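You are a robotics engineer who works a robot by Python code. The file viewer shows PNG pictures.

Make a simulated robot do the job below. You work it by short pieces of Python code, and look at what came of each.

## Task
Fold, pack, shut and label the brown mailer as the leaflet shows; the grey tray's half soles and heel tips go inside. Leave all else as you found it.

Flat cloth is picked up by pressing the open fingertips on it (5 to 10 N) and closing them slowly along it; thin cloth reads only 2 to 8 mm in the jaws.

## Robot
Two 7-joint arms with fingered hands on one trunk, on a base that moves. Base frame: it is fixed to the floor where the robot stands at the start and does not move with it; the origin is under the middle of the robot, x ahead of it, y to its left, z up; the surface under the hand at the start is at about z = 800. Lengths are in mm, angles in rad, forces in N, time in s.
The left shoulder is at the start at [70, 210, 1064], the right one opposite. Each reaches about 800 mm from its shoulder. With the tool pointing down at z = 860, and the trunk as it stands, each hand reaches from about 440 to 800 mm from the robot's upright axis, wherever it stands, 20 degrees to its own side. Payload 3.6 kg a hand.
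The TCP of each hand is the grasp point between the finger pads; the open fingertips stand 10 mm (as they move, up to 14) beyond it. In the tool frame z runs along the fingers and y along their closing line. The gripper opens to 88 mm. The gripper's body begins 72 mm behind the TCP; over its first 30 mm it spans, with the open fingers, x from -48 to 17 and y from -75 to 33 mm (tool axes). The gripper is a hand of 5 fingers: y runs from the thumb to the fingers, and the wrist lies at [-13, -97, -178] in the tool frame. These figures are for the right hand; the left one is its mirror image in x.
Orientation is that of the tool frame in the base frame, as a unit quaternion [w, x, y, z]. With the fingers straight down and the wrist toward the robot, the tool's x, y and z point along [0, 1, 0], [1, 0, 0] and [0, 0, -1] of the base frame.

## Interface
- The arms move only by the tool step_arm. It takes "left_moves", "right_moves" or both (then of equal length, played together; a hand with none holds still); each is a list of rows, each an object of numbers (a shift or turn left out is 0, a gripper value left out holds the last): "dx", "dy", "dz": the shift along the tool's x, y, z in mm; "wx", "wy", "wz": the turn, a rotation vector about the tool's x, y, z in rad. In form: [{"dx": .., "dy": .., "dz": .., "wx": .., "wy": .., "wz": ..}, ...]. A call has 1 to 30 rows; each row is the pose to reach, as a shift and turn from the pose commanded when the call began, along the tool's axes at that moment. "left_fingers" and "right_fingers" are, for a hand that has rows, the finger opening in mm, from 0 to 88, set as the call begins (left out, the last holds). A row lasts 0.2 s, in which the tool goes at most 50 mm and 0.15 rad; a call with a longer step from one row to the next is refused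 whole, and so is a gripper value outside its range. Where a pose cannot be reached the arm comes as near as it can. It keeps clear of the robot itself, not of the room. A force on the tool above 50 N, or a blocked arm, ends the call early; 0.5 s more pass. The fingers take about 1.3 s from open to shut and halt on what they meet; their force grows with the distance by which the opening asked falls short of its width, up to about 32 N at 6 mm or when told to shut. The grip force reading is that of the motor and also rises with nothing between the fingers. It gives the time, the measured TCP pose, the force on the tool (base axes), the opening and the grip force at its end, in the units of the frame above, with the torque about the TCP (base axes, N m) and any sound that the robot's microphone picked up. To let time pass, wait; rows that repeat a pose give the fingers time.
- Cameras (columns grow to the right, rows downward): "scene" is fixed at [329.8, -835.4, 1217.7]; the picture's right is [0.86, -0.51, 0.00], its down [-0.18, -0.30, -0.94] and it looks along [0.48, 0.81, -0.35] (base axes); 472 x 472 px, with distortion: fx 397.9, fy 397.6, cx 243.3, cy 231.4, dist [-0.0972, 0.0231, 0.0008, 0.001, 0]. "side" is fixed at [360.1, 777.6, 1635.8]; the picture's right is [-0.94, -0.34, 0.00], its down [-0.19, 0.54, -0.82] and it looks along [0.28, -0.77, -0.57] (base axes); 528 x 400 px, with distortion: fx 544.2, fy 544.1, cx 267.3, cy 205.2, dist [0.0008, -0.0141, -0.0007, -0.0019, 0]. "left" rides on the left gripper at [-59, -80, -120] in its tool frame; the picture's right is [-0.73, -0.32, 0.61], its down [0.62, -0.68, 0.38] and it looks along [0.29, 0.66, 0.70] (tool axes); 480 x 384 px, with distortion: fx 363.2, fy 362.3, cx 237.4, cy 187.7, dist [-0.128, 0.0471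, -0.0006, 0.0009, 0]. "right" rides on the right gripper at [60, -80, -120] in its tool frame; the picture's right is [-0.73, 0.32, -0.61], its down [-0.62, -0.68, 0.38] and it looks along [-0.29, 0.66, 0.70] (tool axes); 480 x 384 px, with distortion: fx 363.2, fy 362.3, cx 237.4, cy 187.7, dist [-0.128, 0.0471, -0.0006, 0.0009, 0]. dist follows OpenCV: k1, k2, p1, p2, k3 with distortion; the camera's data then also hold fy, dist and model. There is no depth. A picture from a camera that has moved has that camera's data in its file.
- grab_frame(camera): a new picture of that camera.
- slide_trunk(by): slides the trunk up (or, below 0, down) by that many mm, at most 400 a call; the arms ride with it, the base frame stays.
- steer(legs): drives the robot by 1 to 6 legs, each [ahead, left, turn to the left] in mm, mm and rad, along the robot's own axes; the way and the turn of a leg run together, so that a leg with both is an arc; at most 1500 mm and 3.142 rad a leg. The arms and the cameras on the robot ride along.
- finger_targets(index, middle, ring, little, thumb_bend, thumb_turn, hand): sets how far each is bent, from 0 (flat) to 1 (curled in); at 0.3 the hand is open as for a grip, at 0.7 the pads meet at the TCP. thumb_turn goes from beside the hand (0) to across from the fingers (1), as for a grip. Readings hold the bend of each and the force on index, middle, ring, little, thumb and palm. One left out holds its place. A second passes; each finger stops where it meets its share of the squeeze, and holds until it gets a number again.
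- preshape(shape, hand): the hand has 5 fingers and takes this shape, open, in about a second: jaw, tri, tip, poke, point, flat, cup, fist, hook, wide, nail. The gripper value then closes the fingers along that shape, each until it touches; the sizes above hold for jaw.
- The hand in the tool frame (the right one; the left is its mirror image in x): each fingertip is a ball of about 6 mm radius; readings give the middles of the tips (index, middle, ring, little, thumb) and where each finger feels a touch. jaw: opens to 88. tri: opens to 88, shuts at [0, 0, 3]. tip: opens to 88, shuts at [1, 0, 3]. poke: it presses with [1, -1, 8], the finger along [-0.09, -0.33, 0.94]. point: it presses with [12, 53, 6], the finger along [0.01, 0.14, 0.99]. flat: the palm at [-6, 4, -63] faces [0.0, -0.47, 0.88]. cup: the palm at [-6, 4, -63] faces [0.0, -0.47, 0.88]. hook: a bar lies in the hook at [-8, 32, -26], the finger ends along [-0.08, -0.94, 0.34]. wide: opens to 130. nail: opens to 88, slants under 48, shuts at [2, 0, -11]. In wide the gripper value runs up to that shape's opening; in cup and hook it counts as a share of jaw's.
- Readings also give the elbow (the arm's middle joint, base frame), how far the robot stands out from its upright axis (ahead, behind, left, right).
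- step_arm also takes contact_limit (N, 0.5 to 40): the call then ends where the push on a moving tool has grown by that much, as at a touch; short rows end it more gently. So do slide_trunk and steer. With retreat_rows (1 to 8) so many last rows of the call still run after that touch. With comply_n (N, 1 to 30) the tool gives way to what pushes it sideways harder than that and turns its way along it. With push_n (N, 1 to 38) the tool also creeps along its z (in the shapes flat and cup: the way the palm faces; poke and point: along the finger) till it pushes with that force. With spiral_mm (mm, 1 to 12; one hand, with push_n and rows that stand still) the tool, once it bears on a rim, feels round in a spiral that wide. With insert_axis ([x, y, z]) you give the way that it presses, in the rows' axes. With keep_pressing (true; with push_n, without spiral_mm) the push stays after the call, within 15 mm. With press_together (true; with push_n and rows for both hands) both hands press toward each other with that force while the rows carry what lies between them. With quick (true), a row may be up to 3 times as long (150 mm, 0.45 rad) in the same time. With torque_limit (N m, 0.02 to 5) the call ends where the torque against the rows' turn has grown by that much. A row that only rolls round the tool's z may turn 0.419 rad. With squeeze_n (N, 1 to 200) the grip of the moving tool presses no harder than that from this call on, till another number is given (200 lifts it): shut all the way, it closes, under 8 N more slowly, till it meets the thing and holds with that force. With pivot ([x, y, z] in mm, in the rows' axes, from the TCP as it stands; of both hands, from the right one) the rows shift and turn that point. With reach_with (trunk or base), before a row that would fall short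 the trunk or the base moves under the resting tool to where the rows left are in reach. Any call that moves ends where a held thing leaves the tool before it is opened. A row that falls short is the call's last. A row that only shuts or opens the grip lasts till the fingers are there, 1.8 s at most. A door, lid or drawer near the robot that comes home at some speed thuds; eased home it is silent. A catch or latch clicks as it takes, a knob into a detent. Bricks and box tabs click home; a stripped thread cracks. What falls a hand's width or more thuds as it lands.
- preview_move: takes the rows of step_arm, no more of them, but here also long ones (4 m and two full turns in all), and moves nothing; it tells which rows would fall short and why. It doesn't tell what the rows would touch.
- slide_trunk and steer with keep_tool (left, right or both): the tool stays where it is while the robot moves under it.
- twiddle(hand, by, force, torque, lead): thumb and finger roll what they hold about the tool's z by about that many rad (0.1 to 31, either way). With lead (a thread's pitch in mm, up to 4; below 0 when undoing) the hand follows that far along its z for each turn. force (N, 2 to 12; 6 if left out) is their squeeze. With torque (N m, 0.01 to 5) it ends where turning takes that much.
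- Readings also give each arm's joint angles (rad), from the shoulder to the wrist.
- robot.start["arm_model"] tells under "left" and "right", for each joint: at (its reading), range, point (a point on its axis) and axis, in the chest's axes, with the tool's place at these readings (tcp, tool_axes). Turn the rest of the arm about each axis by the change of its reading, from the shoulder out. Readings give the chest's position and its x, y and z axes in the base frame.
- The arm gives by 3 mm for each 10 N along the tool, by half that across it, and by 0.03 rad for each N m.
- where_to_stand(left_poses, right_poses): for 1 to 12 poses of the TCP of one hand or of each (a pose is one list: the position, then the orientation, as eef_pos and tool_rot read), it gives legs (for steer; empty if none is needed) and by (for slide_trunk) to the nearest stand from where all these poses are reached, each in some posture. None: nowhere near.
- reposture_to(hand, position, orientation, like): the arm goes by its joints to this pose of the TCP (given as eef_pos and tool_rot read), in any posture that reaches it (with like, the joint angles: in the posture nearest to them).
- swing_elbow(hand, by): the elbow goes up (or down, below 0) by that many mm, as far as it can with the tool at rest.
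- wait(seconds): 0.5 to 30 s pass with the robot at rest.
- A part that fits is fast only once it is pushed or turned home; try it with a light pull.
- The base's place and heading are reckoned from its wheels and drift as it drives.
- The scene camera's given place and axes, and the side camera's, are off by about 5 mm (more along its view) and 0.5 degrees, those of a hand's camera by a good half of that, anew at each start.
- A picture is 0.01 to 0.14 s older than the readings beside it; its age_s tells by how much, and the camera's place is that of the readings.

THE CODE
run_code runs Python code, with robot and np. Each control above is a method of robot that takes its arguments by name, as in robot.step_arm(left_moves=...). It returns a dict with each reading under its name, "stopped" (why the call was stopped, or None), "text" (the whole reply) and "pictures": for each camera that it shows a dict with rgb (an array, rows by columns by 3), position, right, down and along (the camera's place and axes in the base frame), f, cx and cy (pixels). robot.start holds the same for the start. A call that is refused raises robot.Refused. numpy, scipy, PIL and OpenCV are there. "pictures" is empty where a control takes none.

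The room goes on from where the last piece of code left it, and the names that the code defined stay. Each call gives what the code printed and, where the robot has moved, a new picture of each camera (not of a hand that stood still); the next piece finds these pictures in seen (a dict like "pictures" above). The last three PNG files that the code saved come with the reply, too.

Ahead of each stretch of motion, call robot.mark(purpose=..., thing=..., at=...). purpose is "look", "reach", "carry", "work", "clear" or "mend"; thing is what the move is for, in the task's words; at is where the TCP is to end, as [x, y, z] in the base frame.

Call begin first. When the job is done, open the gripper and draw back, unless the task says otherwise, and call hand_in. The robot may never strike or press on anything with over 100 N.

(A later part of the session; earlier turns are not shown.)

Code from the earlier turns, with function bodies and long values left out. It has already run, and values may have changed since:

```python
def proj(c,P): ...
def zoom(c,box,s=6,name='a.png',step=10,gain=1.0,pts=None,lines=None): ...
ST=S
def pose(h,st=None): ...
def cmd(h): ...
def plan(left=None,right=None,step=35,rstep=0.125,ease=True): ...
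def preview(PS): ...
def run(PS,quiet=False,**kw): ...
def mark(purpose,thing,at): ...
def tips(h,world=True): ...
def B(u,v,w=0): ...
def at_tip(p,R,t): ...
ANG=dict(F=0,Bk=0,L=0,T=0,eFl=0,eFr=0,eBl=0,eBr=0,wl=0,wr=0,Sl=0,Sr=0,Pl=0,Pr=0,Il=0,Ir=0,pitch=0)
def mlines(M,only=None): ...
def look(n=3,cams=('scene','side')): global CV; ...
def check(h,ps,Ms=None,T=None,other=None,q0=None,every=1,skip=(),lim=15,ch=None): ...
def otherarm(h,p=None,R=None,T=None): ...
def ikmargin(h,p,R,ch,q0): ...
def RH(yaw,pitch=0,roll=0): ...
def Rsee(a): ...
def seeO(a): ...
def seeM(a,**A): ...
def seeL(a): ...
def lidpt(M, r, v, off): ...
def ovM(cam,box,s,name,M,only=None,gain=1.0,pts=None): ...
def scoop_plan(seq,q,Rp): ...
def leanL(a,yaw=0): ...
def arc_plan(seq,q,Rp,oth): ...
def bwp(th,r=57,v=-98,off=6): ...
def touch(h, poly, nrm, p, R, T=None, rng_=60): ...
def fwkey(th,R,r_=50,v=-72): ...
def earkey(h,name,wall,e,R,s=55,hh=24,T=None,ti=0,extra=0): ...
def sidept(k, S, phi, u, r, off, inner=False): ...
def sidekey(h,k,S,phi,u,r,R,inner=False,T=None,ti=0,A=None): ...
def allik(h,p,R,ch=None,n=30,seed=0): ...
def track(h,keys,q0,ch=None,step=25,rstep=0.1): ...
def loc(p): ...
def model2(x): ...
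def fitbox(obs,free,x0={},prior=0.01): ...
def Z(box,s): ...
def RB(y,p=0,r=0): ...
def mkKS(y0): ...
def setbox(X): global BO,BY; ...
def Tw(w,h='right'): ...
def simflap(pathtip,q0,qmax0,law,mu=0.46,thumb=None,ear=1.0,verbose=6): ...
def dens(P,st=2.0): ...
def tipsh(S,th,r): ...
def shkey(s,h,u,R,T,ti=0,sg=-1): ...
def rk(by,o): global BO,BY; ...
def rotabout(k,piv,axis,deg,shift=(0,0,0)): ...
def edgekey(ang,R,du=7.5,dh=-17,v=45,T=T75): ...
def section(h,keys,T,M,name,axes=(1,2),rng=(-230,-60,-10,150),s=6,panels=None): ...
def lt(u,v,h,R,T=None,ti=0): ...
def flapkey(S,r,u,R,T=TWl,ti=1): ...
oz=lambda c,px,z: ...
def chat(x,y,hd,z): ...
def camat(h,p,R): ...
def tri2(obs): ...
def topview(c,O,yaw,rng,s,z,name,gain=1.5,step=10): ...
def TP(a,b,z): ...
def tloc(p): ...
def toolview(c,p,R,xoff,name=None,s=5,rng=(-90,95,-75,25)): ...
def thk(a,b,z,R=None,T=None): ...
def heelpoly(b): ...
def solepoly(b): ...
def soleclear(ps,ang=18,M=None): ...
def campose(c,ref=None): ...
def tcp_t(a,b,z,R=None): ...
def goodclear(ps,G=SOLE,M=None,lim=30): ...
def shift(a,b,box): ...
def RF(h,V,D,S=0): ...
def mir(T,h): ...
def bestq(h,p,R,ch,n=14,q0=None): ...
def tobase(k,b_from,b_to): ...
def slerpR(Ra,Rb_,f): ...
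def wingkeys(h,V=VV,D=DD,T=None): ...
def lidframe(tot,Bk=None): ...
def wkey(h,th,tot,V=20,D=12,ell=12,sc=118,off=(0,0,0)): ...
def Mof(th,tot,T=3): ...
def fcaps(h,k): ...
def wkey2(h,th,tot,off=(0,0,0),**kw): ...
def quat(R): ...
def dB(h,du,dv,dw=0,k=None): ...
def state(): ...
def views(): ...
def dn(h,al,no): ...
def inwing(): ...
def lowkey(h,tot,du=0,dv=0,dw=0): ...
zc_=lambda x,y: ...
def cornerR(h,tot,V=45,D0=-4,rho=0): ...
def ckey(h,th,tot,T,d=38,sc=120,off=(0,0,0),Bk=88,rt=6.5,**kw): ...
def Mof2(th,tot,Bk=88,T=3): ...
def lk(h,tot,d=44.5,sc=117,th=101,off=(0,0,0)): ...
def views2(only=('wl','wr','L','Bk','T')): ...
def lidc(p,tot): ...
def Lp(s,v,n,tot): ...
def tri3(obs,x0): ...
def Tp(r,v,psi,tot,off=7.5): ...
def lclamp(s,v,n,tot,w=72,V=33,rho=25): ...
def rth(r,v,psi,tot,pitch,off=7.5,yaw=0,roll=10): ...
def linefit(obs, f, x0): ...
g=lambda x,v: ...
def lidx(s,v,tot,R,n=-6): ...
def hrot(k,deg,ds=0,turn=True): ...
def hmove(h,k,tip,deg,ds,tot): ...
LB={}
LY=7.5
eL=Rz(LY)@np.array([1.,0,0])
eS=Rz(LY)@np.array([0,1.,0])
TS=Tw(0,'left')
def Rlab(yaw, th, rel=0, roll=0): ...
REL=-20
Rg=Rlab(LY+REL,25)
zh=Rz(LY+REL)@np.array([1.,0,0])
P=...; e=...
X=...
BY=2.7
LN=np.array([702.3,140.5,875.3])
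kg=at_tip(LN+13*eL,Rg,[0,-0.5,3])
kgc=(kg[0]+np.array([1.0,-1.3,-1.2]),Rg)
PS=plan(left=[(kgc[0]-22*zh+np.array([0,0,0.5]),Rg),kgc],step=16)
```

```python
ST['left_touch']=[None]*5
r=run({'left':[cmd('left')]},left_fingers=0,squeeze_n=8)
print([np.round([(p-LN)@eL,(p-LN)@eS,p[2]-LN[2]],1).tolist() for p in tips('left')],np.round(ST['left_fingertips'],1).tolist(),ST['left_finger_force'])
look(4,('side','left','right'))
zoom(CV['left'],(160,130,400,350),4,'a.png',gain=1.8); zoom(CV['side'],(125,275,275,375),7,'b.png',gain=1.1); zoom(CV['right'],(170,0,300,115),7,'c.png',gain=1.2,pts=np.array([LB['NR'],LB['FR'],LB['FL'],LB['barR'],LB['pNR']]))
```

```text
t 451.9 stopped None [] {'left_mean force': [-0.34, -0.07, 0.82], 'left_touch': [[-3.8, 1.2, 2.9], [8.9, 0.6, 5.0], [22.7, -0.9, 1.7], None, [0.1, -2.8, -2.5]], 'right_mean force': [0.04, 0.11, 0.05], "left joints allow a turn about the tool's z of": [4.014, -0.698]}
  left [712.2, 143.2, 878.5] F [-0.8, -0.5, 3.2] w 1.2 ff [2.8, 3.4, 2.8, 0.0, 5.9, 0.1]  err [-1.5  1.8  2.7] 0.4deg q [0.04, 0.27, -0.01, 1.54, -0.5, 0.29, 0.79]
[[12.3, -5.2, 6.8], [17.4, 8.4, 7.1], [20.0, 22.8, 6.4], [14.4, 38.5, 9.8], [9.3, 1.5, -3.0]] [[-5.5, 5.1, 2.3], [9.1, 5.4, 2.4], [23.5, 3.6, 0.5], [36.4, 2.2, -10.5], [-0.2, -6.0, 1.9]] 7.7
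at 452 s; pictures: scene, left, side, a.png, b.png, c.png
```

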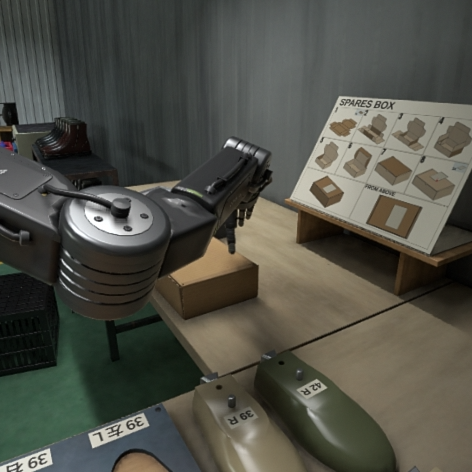

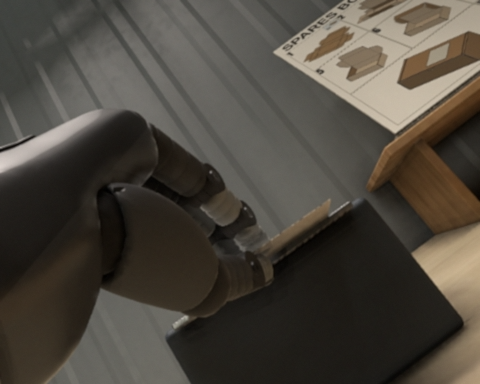

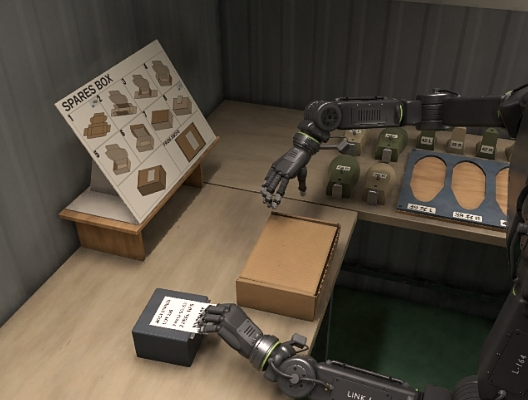

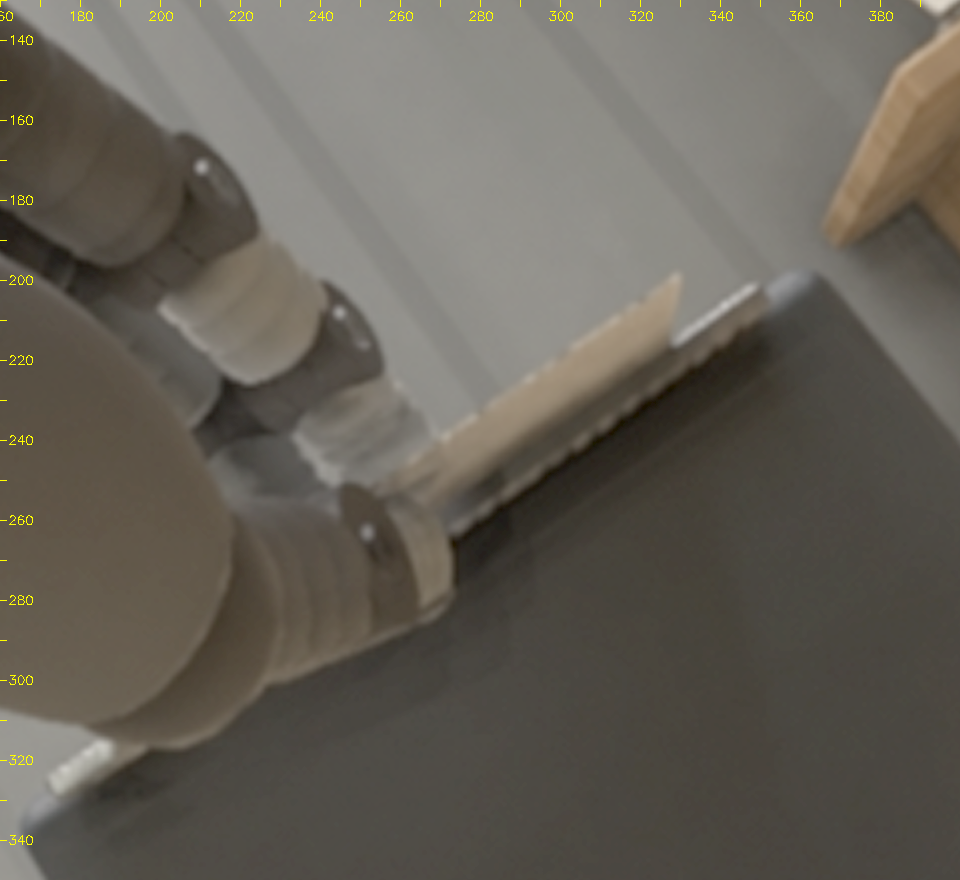

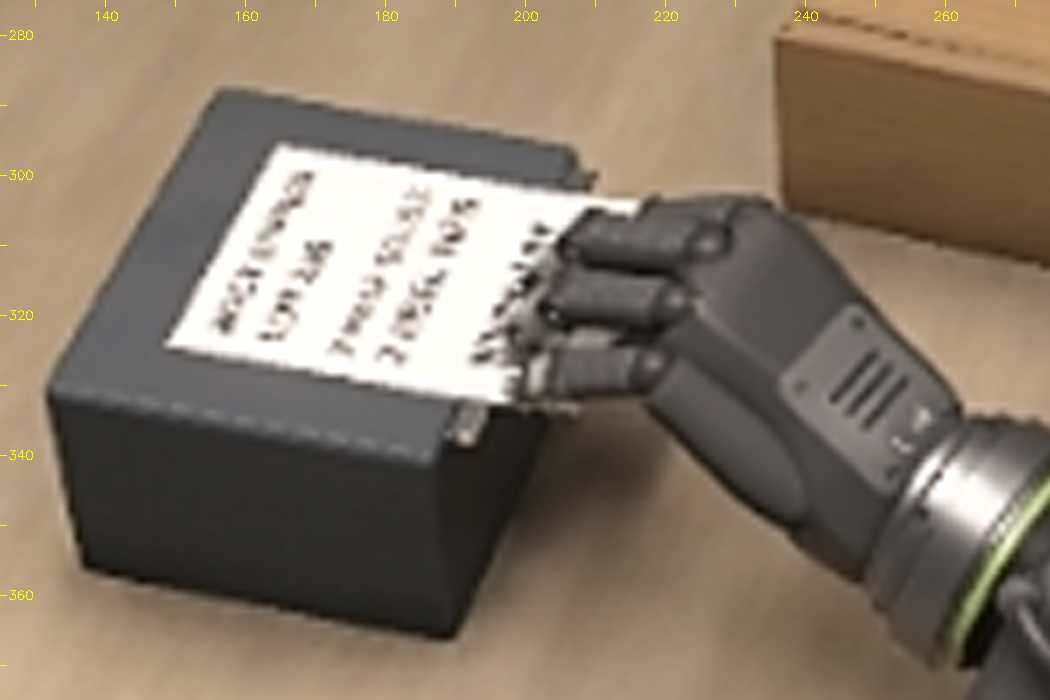

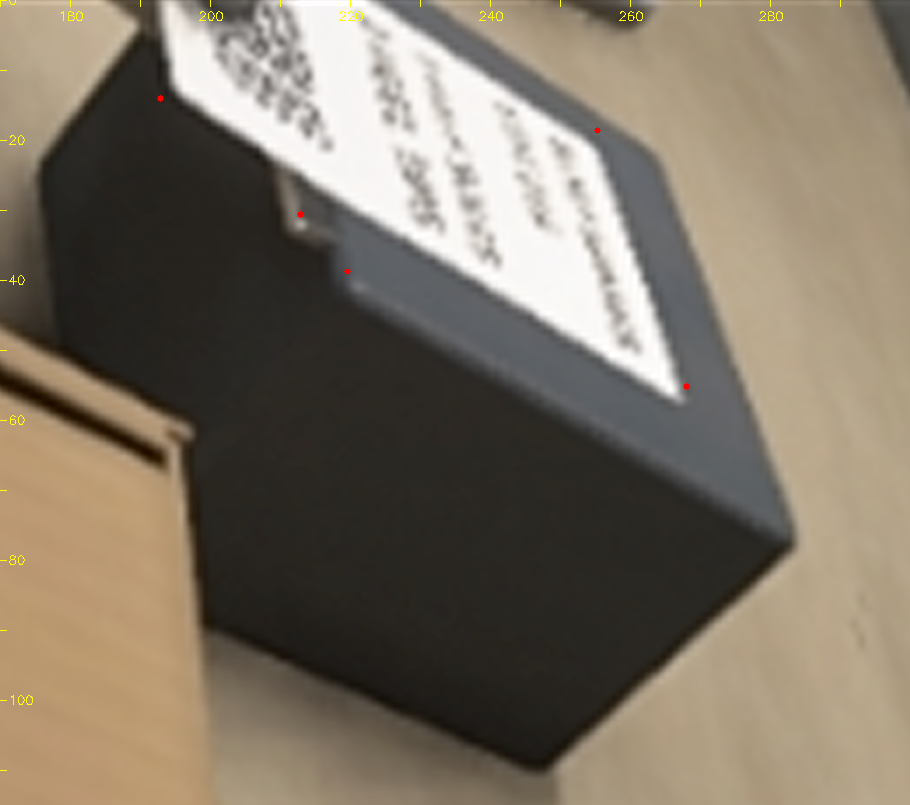

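```python
k0=cmd('left'); pp=k0[0]+k0[1]@np.array([0,0,3])
ps=[at_tip(pp+np.array([0,0,h_])+eL*f_,Rlab(LY+REL,th_),[0,0,3]) for h_,f_,th_ in ((3,0,24.5),(9,0.3,23),(16,1,21),(23,1.5,19),(28,2,17.5),(30,2,17))]
mark('carry','label (peel it off the printer)',ps[-1][0])
ST['left_touch']=[None]*5
r=run({'left':ps},contact_limit=6)
print(np.round(ST['left_fingertips'],1).tolist(),ST['left_finger_force'])
look(4,('side','left','right','scene'))
zoom(CV['left'],(140,110,420,384),3.2,'a.png',gain=1.8); zoom(CV['side'],(125,265,275,375),7,'b.png',gain=1.1); zoom(CV['right'],(170,0,300,115),7,'c.png',gain=1.2,pts=np.array([LB['NR'],LB['FR'],LB['FL'],LB['barR'],LB['pNR']]))
```

```text
t 453.8 stopped None [] {'left_touch': [[-4.3, 0.9, 3.4], [7.7, 0.0, 2.2], None, None, [-1.0, 0.4, 0.8]], "left joints allow a turn about the tool's z of": [3.84, -0.698]}
  left [714.0, 142.3, 905.7] F [-0.3, 0.6, -0.2] w 0.2 ff [3.3, 2.2, 0.1, 0.0, 5.7, 0.1]  err [-1.6  0.6  0.3] 0.4deg q [0.06, 0.18, 0.08, 1.52, -0.54, 0.44, 0.77]
[[-5.4, 5.1, 3.0], [8.5, 4.4, 3.0], [22.8, -0.2, 0.3], [36.2, 0.5, -9.6], [0.0, -4.2, 2.0]] 8.6
at 454 s; pictures: scene, left, side, a.png, b.png, c.png
```

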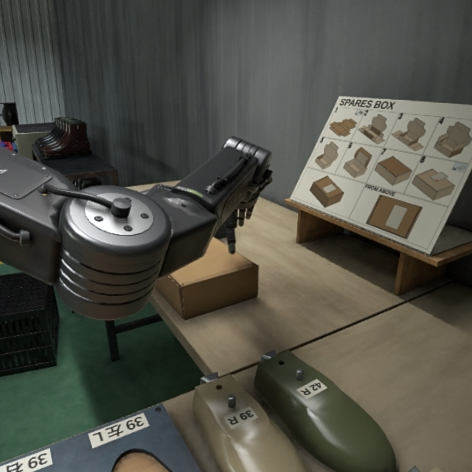

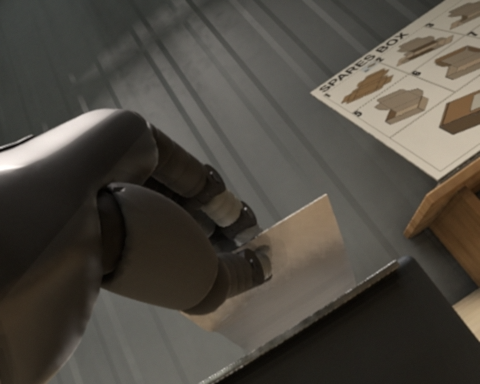

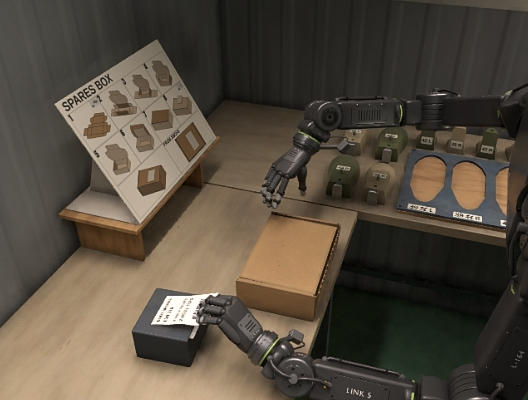

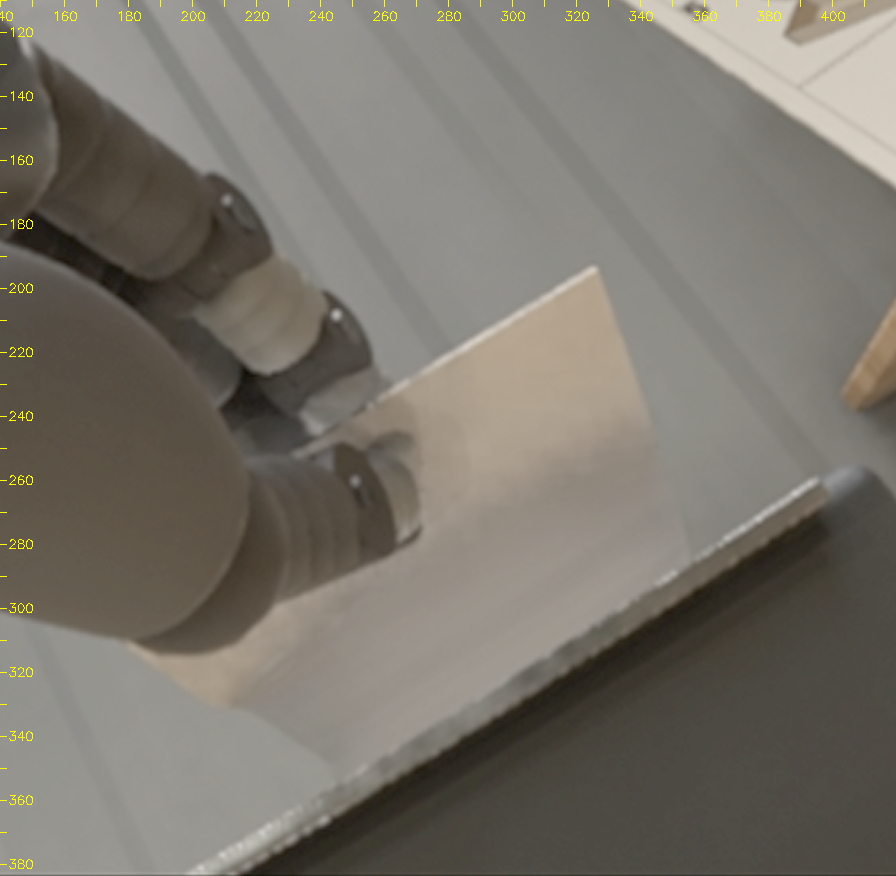

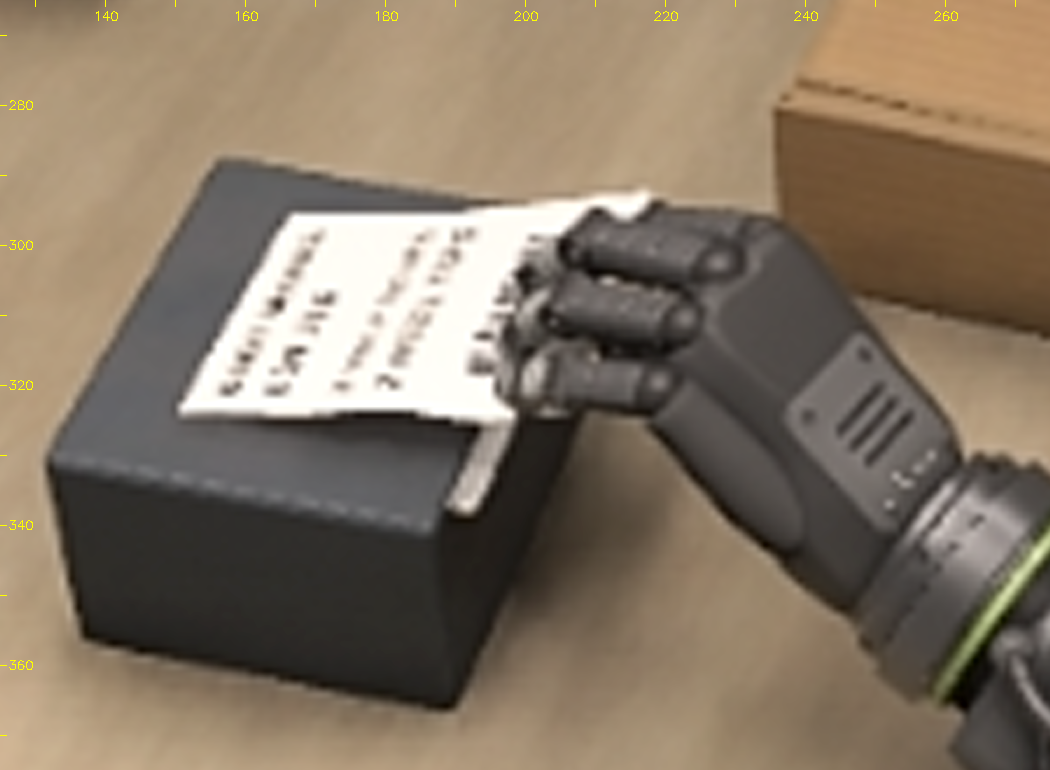

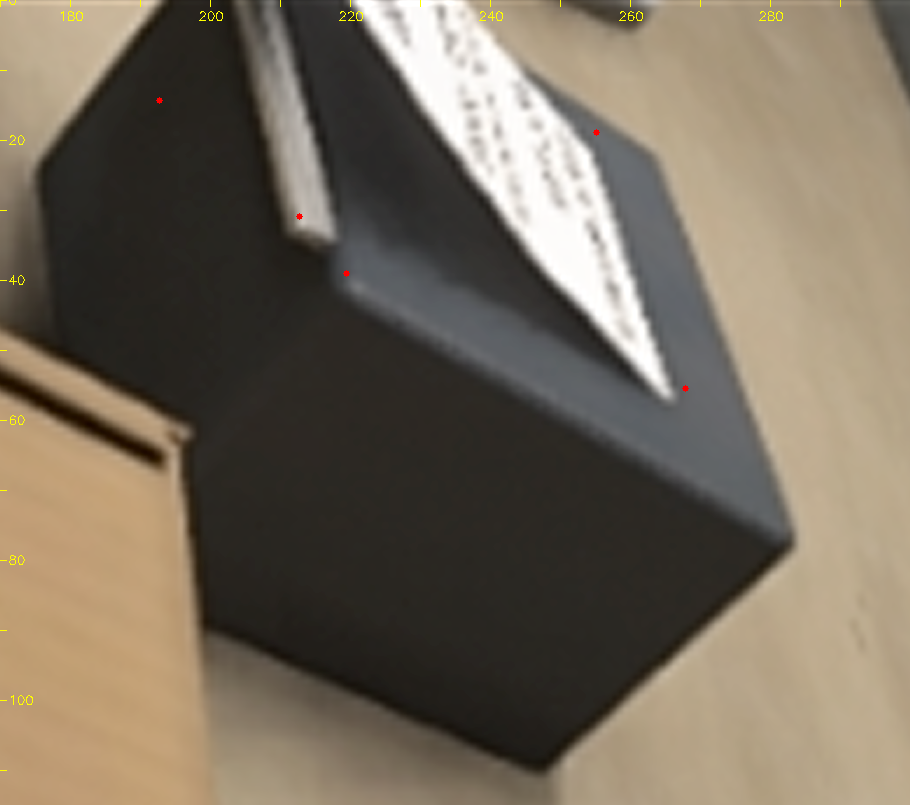

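```python
k0=cmd('left'); pp=k0[0]+k0[1]@np.array([0,0,3])
Rh=Rlab(BY,10,REL); ph=B(36,2,152)
KL=[at_tip(pp+np.array([-14,-6,34]),Rlab(LY+REL,11),[0,0,3]),at_tip(pp+np.array([-60,-80,58]),slerpR(Rlab(LY+REL,10),Rh,0.4),[0,0,3]),at_tip(ph,Rh,[0,0,3])]
PS=plan(left=KL,step=30); PS['right']=[cmd('right')]*len(PS['left'])
check('left',PS['left'],None,TS,other=otherarm('right'),lim=25,every=2)
preview(PS)
```

```text
0 [711. 141. 919.] ik 0/0 m0.56 j2 [(20.2, 'table', 'wrist')]
2 [683. 112. 954.] ik 0/0 m0.51 j2 []
4 [656.  63. 963.] ik 0/0 m0.42 j2 []
6 [631.  12. 963.] ik 0/0 m0.31 j2 []
8 [608. -40. 961.] ik 0/0 m0.20 j2 []
10 [588. -94. 957.] ik 0/0 m0.08 j2 []
11 [ 584. -107.  955.] ik 0/0 m0.05 j2 []
12 rows; every row is in reach
left fingertips at the last pose, as now bent (base frame): [[585.0, -113.0, 960.0], [589.0, -99.0, 958.0], [590.0, -85.0, 954.0], [584.0, -70.0, 956.0], [584.0, -107.0, 951.0]]
right fingertips at the last pose, as now bent (base frame): [[691.0, -160.0, 941.0], [705.0, -166.0, 940.0], [717.0, -172.0, 943.0], [727.0, -181.0, 959.0], [654.0, -251.0, 928.0]]
at 454 s; pictures: scene, side
```

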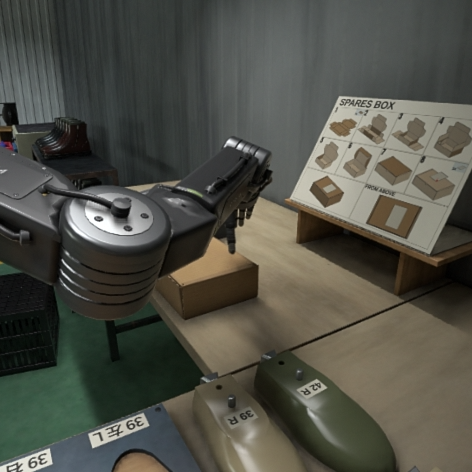

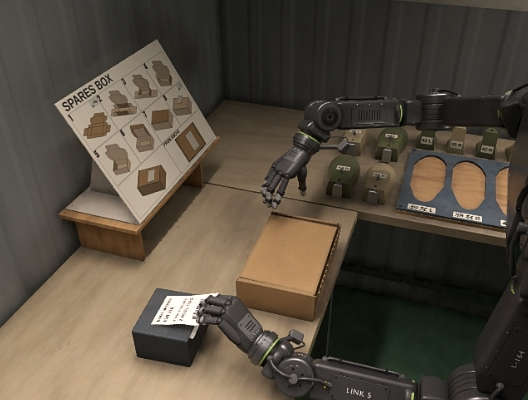

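```python
mark('carry','label',KL[-1][0])
for h in ('left','right'): ST[h+'_touch']=[None]*5
r=run(PS,right_fingers=0)
print(np.round(ST['left_fingertips'],1).tolist(),np.round(ST['right_fingertips'],1).tolist())
def lviews(TG=None):
    look(4,('side','left','right','scene'))
    TG=[np.array([B(u,v,71.8-0.03*(163.5-u)) for u,v in ((24.4,18.8),(138.8,18.8),(138.8,-58.8),(24.4,-58.8),(24.4,18.8))])]
    zoom(CV['left'],(140,110,480,384),2.8,'a.png',gain=1.6,lines=TG); zoom(CV['right'],(0,0,340,300),2.8,'b.png',gain=1.1,lines=TG)
    zoom(CV['side'],(230,185,370,325),7,'c.png',gain=1.1,lines=TG)
lviews()
```

```text
t 457.7 stopped None [] {'left_touch': [[-4.7, 0.6, 3.3], [7.3, 0.0, 1.8], None, None, [0.2, -0.2, 2.6]], "left joints allow a turn about the tool's z of": [4.014, 0.0], "right joints allow a turn about the tool's z of": [2.967, -1.047]}
  left [583.8, -106.5, 955.6] F [0.2, 0.5, 0.3] w 0.2 ff [3.2, 2.3, 0.0, 0.0, 5.2, 0.0]  err [-0.1  0.6  0.1] 0.3deg q [-0.28, -0.15, -0.38, 1.88, -0.09, 0.39, -0.1]
  right [675.1, -208.2, 935.5] F [0.9, -0.1, -0.2] w 0.0 ff [0.0, 0.0, 0.0, 0.0, 0.0, 0.0]  err [-0.2 -1.6 -0.5] 0.4deg q [1.02, 0.71, -1.04, 1.58, 1.5, -1.0, -0.49]
[[-5.4, 5.1, 3.0], [8.5, 4.4, 3.0], [22.8, -0.2, 0.3], [36.2, 0.5, -9.6], [0.0, -4.2, 2.0]] [[5.4, 2.2, 3.1], [-10.0, 0.5, 3.0], [-23.0, 2.0, 0.3], [-35.6, 2.7, -10.2], [-0.8, -2.2, 1.4]]
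at 459 s; pictures: scene, right, left, side, a.png, b.png, c.png
```

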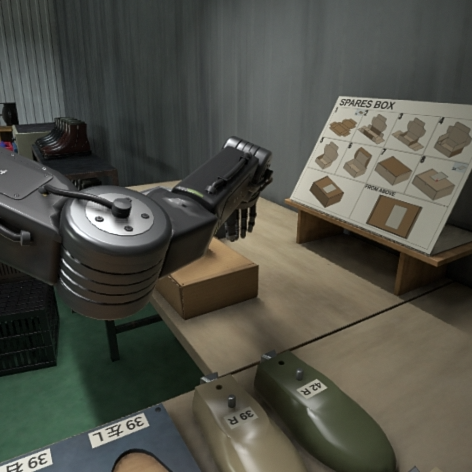

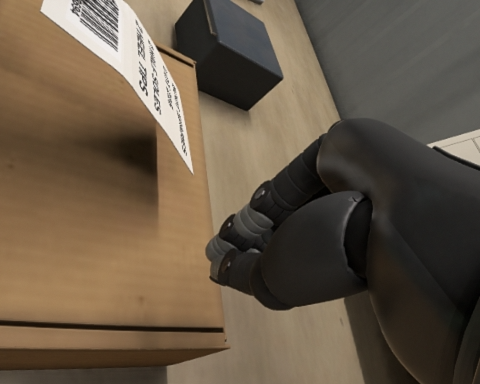

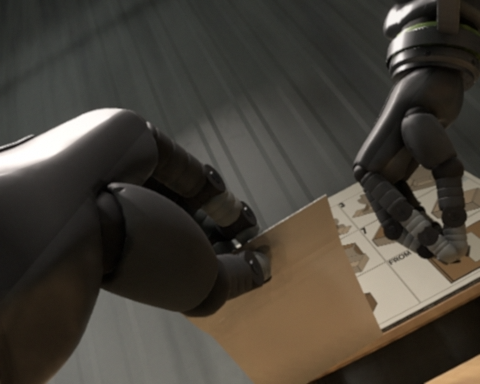

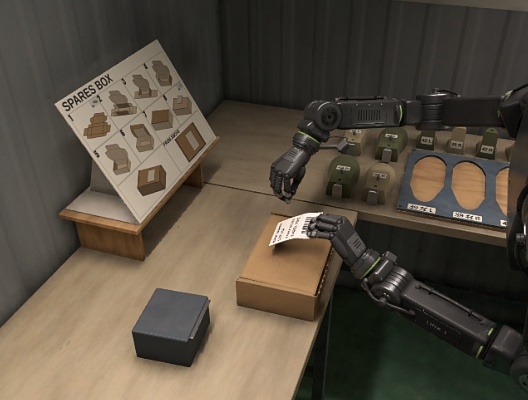

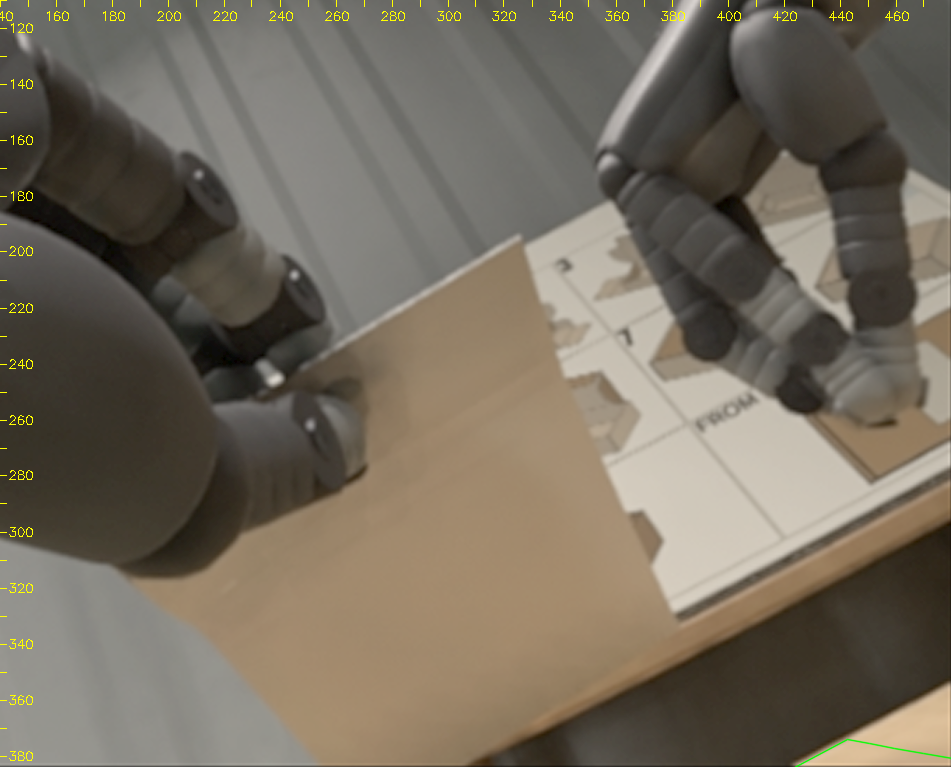

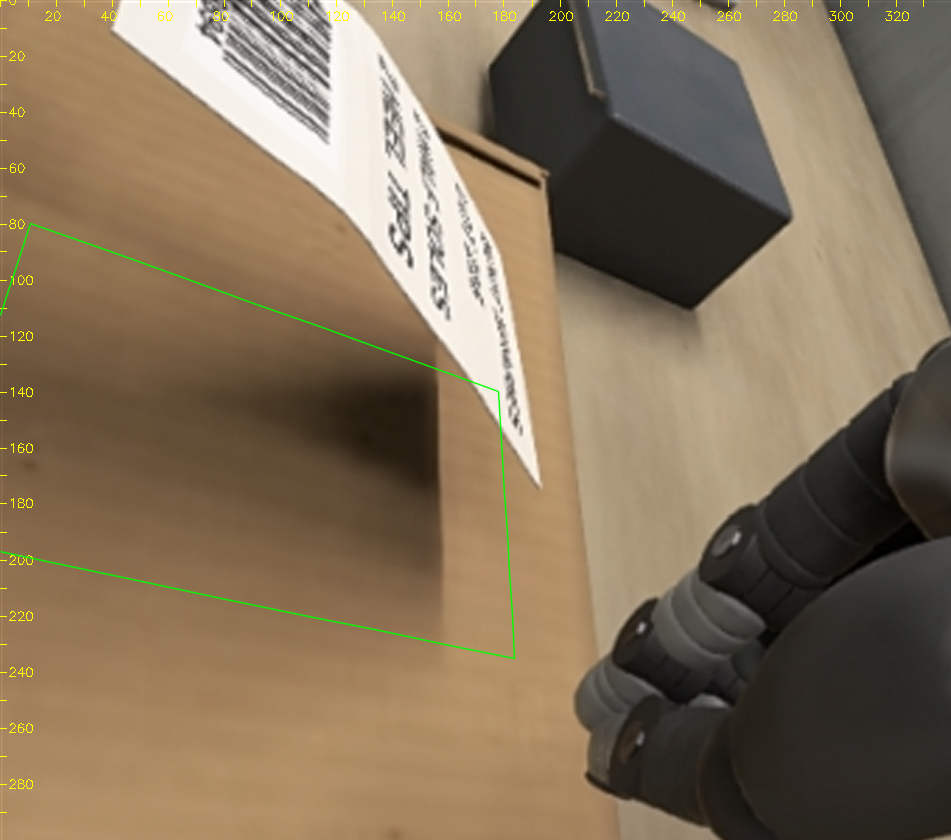

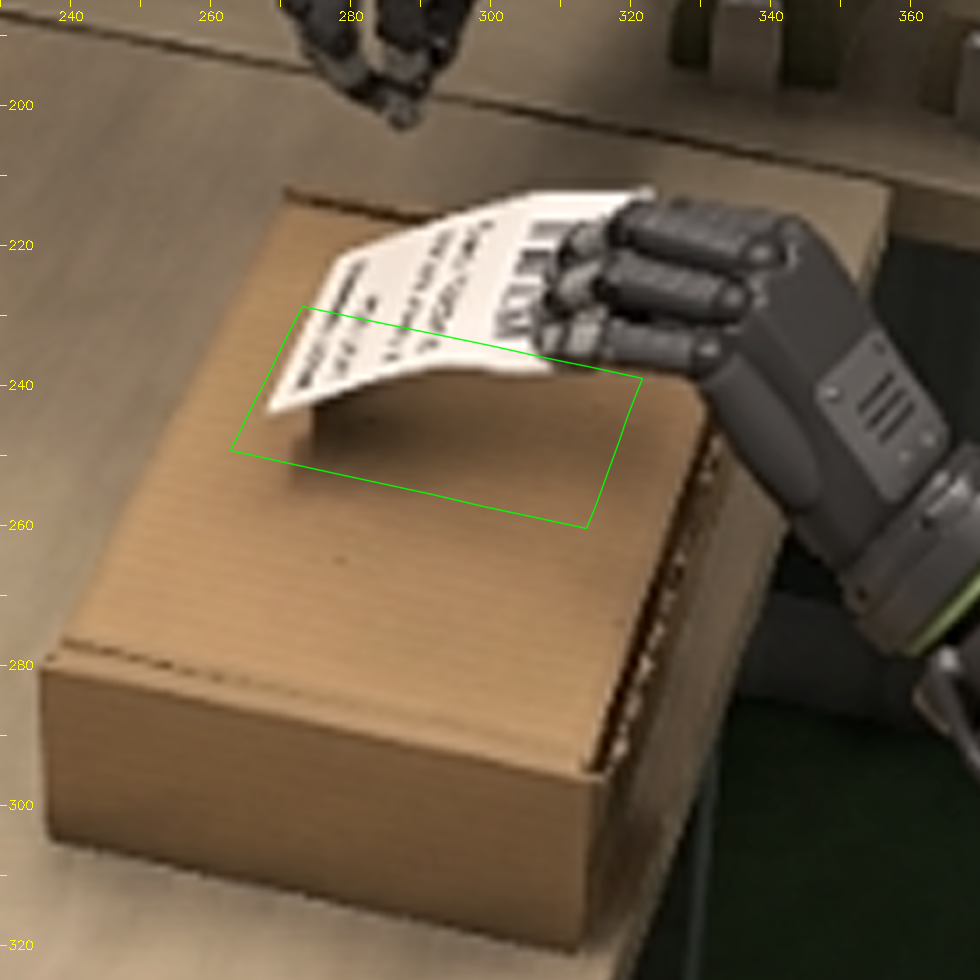

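```python
def lab(o,nm):
    P,e=tri3([(CV[c],np.array(px,float)) for c,px in o],B(90,0,110)); print(nm,loc(P).round(1),e.round(1)); return P
FR=lab([('right',(193,174.5)),('left',(380.5,329)),('side',(278.3,221.5))],'FR')
FL=lab([('right',(178,89)),('side',(268,243.7))],'FL')
NR=lab([('right',(40,11)),('left',(326,194.3)),('side',(323.5,212))],'NR')
K1=lab([('right',(120,71.5)),('side',(305.5,212.5))],'kink')
print(np.linalg.norm(FL-FR),loc(pose('left')[0]+pose('left')[1]@np.array([0,0,3])).round(1))
zoom(CV['right'],(20,0,220,190),5,'a.png',gain=1.0); zoom(CV['left'],(160,180,400,384),4.4,'b.png',gain=1.4)
```

```text
FR [122.8 -39.4 107.8] [ 0.4 -1.4  1.5  0.1 -0.7  0.4]
FL [120.4  34.3 101.3] [0.3 0.  0.8 0.6]
NR [ 23.9 -35.4 158. ] [-0.2 -0.2  0.1 -0.1 -1.7  0.2]
kink [ 58.6 -36.  148.9] [0.1 0.  0.4 0.2]
74.03331042679537 [ 35.9   2.7 152.1]
at 459 s; pictures: a.png, b.png
```

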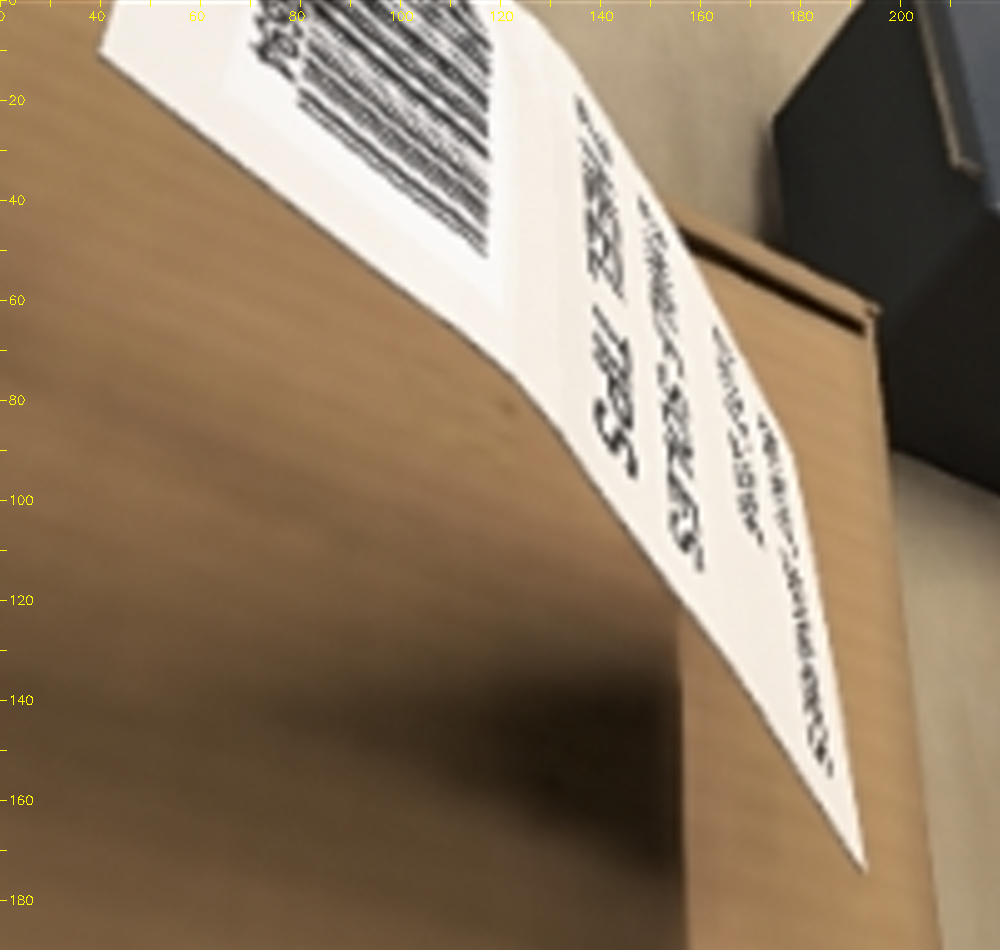

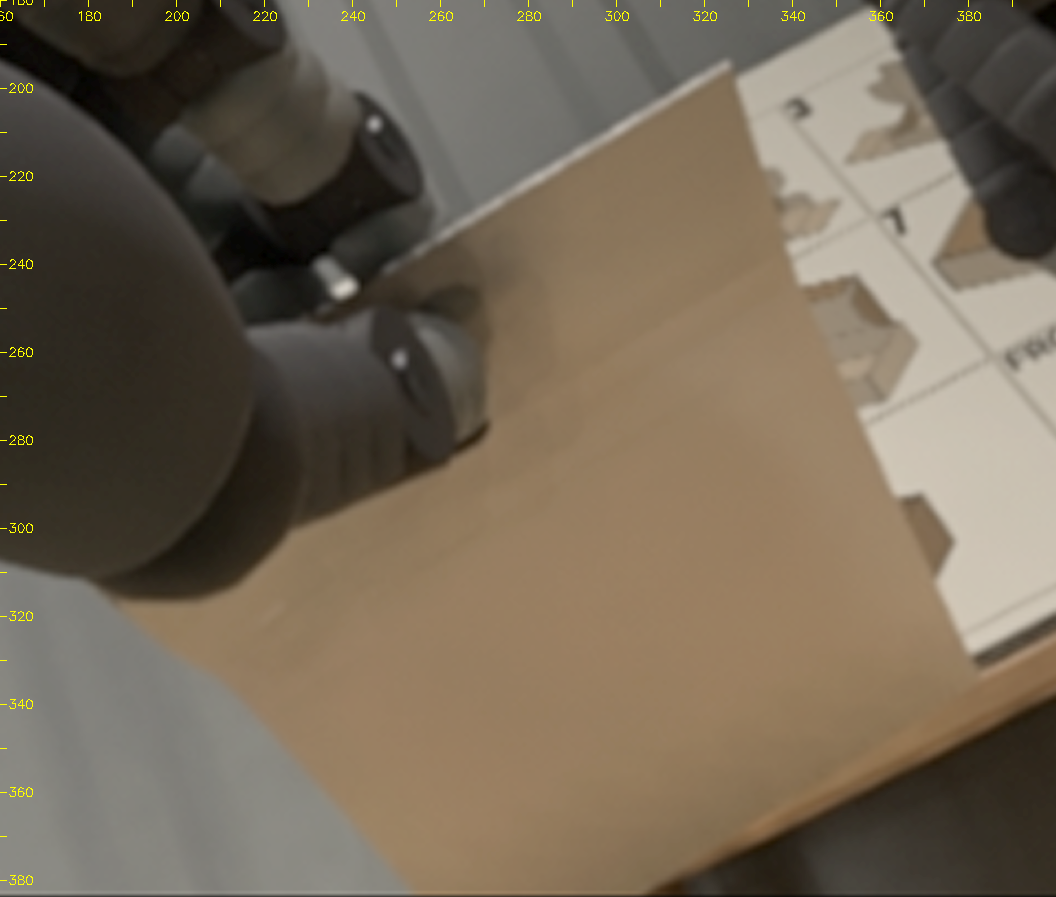

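```python
Rq=Rlab(BY,10,REL,roll=5); kq=at_tip(B(52.8,-21,127.5),Rq,[0,0,3])
PS=plan(left=[at_tip(B(47,-13,143),slerpR(Rh,Rq,0.7),[0,0,3]),kq],step=9)
check('left',PS['left'][-1:],None,TS,other=otherarm('right'),lim=40)
mark('carry','label',kq[0]); ST['left_touch']=[None]*5
r=run(PS); lviews()
print(loc(pose('left')[0]+pose('left')[1]@np.array([0,0,3])).round(1))
```

```text
0 [ 602. -129.  931.] ik 0/0 m0.24 j2 [(30.3, 'F', 'flange'), (35.8, 'L', 'f4_1'), (35.8, 'T', 'f4_1')]
t 460.7 stopped None [] {'left_touch': [[-4.4, 0.8, 2.2], [8.8, -1.3, 2.1], None, None, [1.5, 0.5, 1.4]], "left joints allow a turn about the tool's z of": [4.014, 0.0]}
  left [601.8, -129.6, 930.3] F [0.3, -0.1, -0.3] w 0.1 ff [2.9, 2.4, 0.0, 0.1, 5.3, 0.0]  err [-0.  -0.3 -0.8] 0.3deg q [-0.18, -0.1, -0.44, 1.74, 0.07, 0.42, -0.29]
[ 52.8 -21.3 126.7]
at 463 s; pictures: scene, left, side, a.png, b.png, c.png
```

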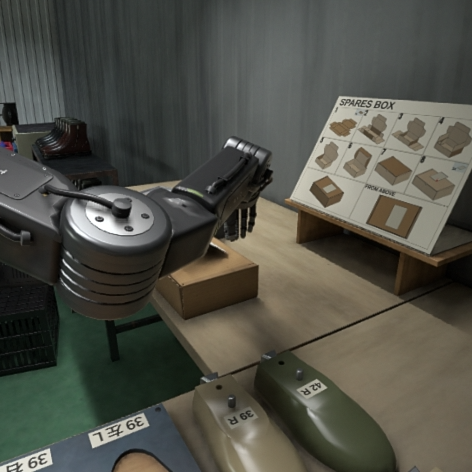

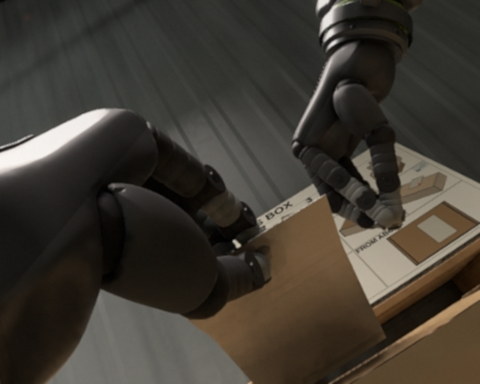

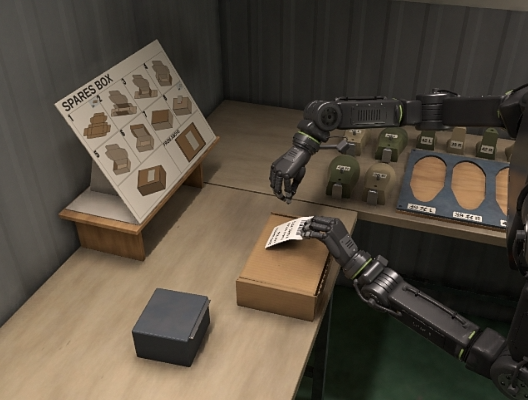

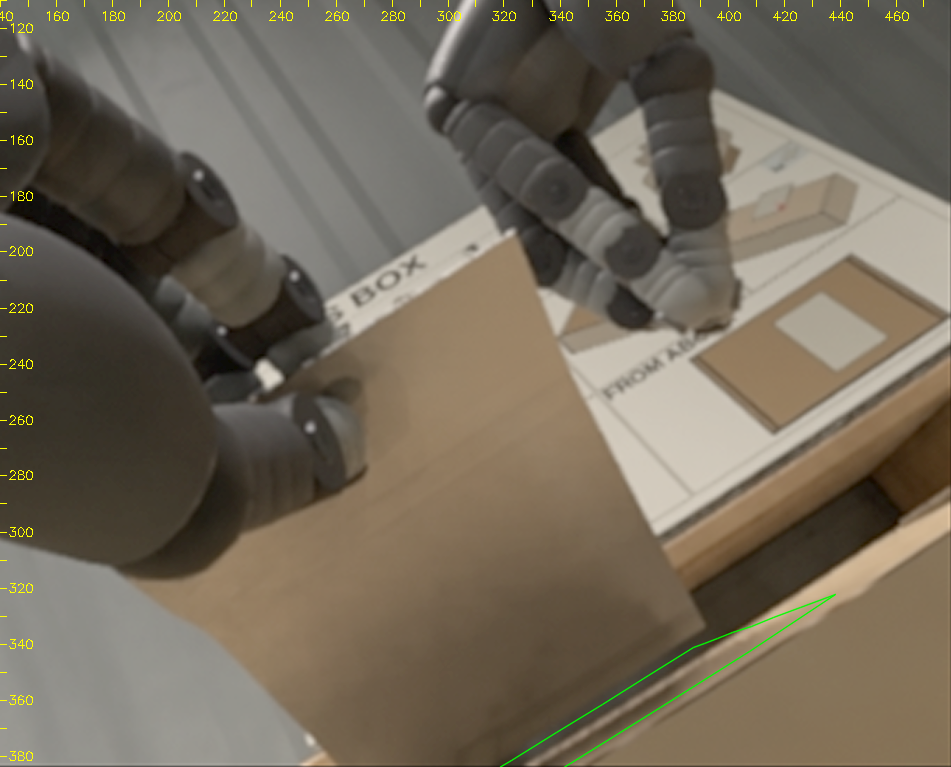

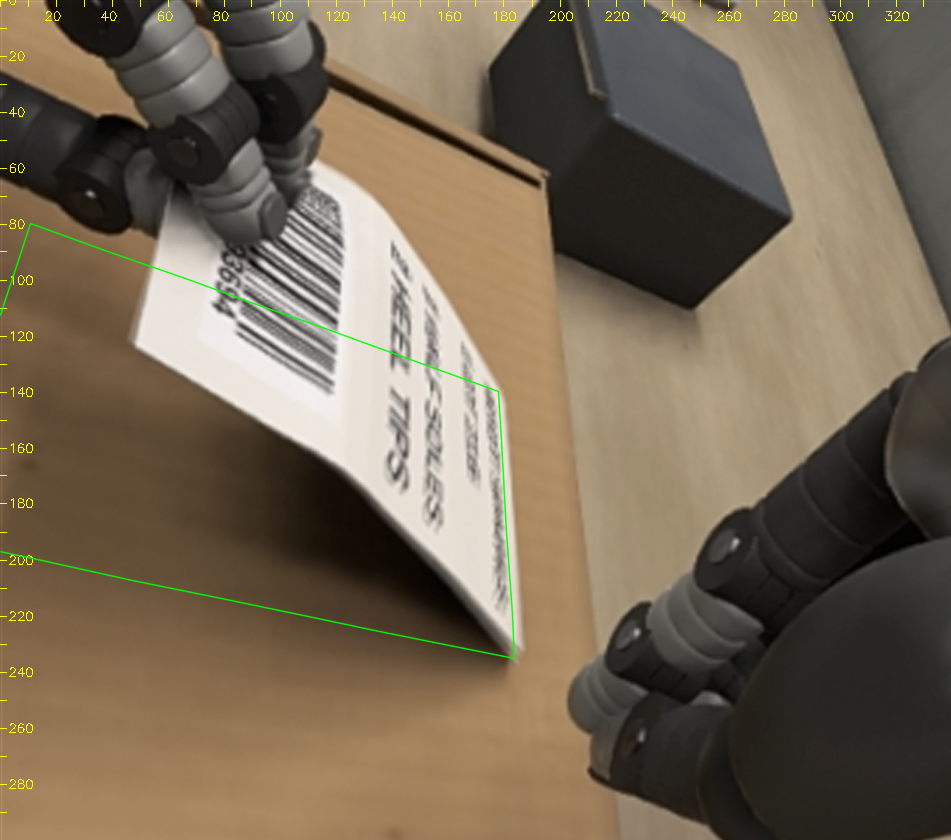

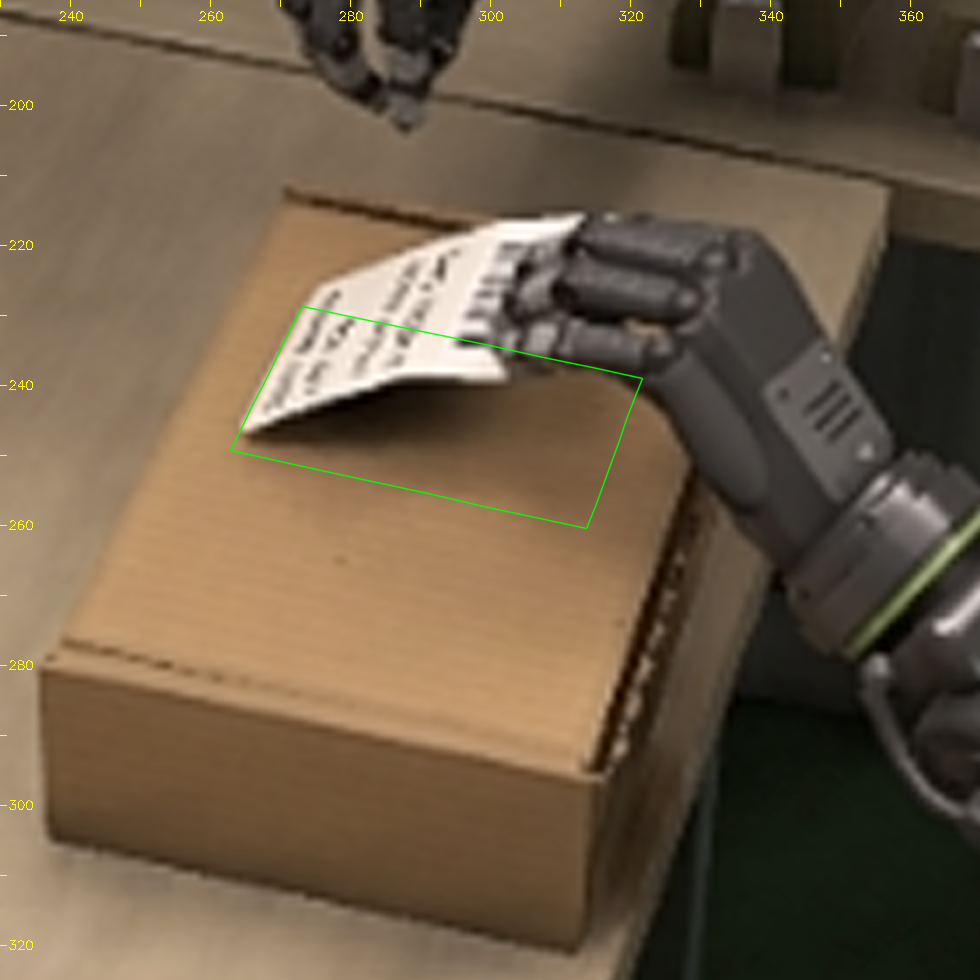

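```python
FR=lab([('right',(185.5,232)),('left',(391.5,333.5)),('side',(274,227))],'FR')
FL=lab([('right',(180,141)),('side',(264,247))],'FL')
NR=lab([('right',(47,123)),('left',(323.5,192.5)),('side',(313.5,215.3))],'NR')
print(np.linalg.norm(FL-FR))
look(4,('side','left','right'))
zoom(CV['right'],(140,120,220,250),7,'a.png',gain=1.0,pts=np.array([FR,FL])); zoom(CV['left'],(300,290,420,384),8,'b.png',gain=1.6,pts=np.array([FR,FL,(FR+FL)/2]))
```

```text
FR [137.  -61.2  74.2] [-1.3  3.8 -3.7  0.2  0.2  0.1]
FL [138.   14.6  74.6] [-0.1 -0.  -0.2 -0.1]
NR [ 39.2 -58.2 129.6] [ 0.4  0.5 -0.5  0.   3.1  0.4]
75.77450840308525
at 467 s; pictures: a.png, b.png
```

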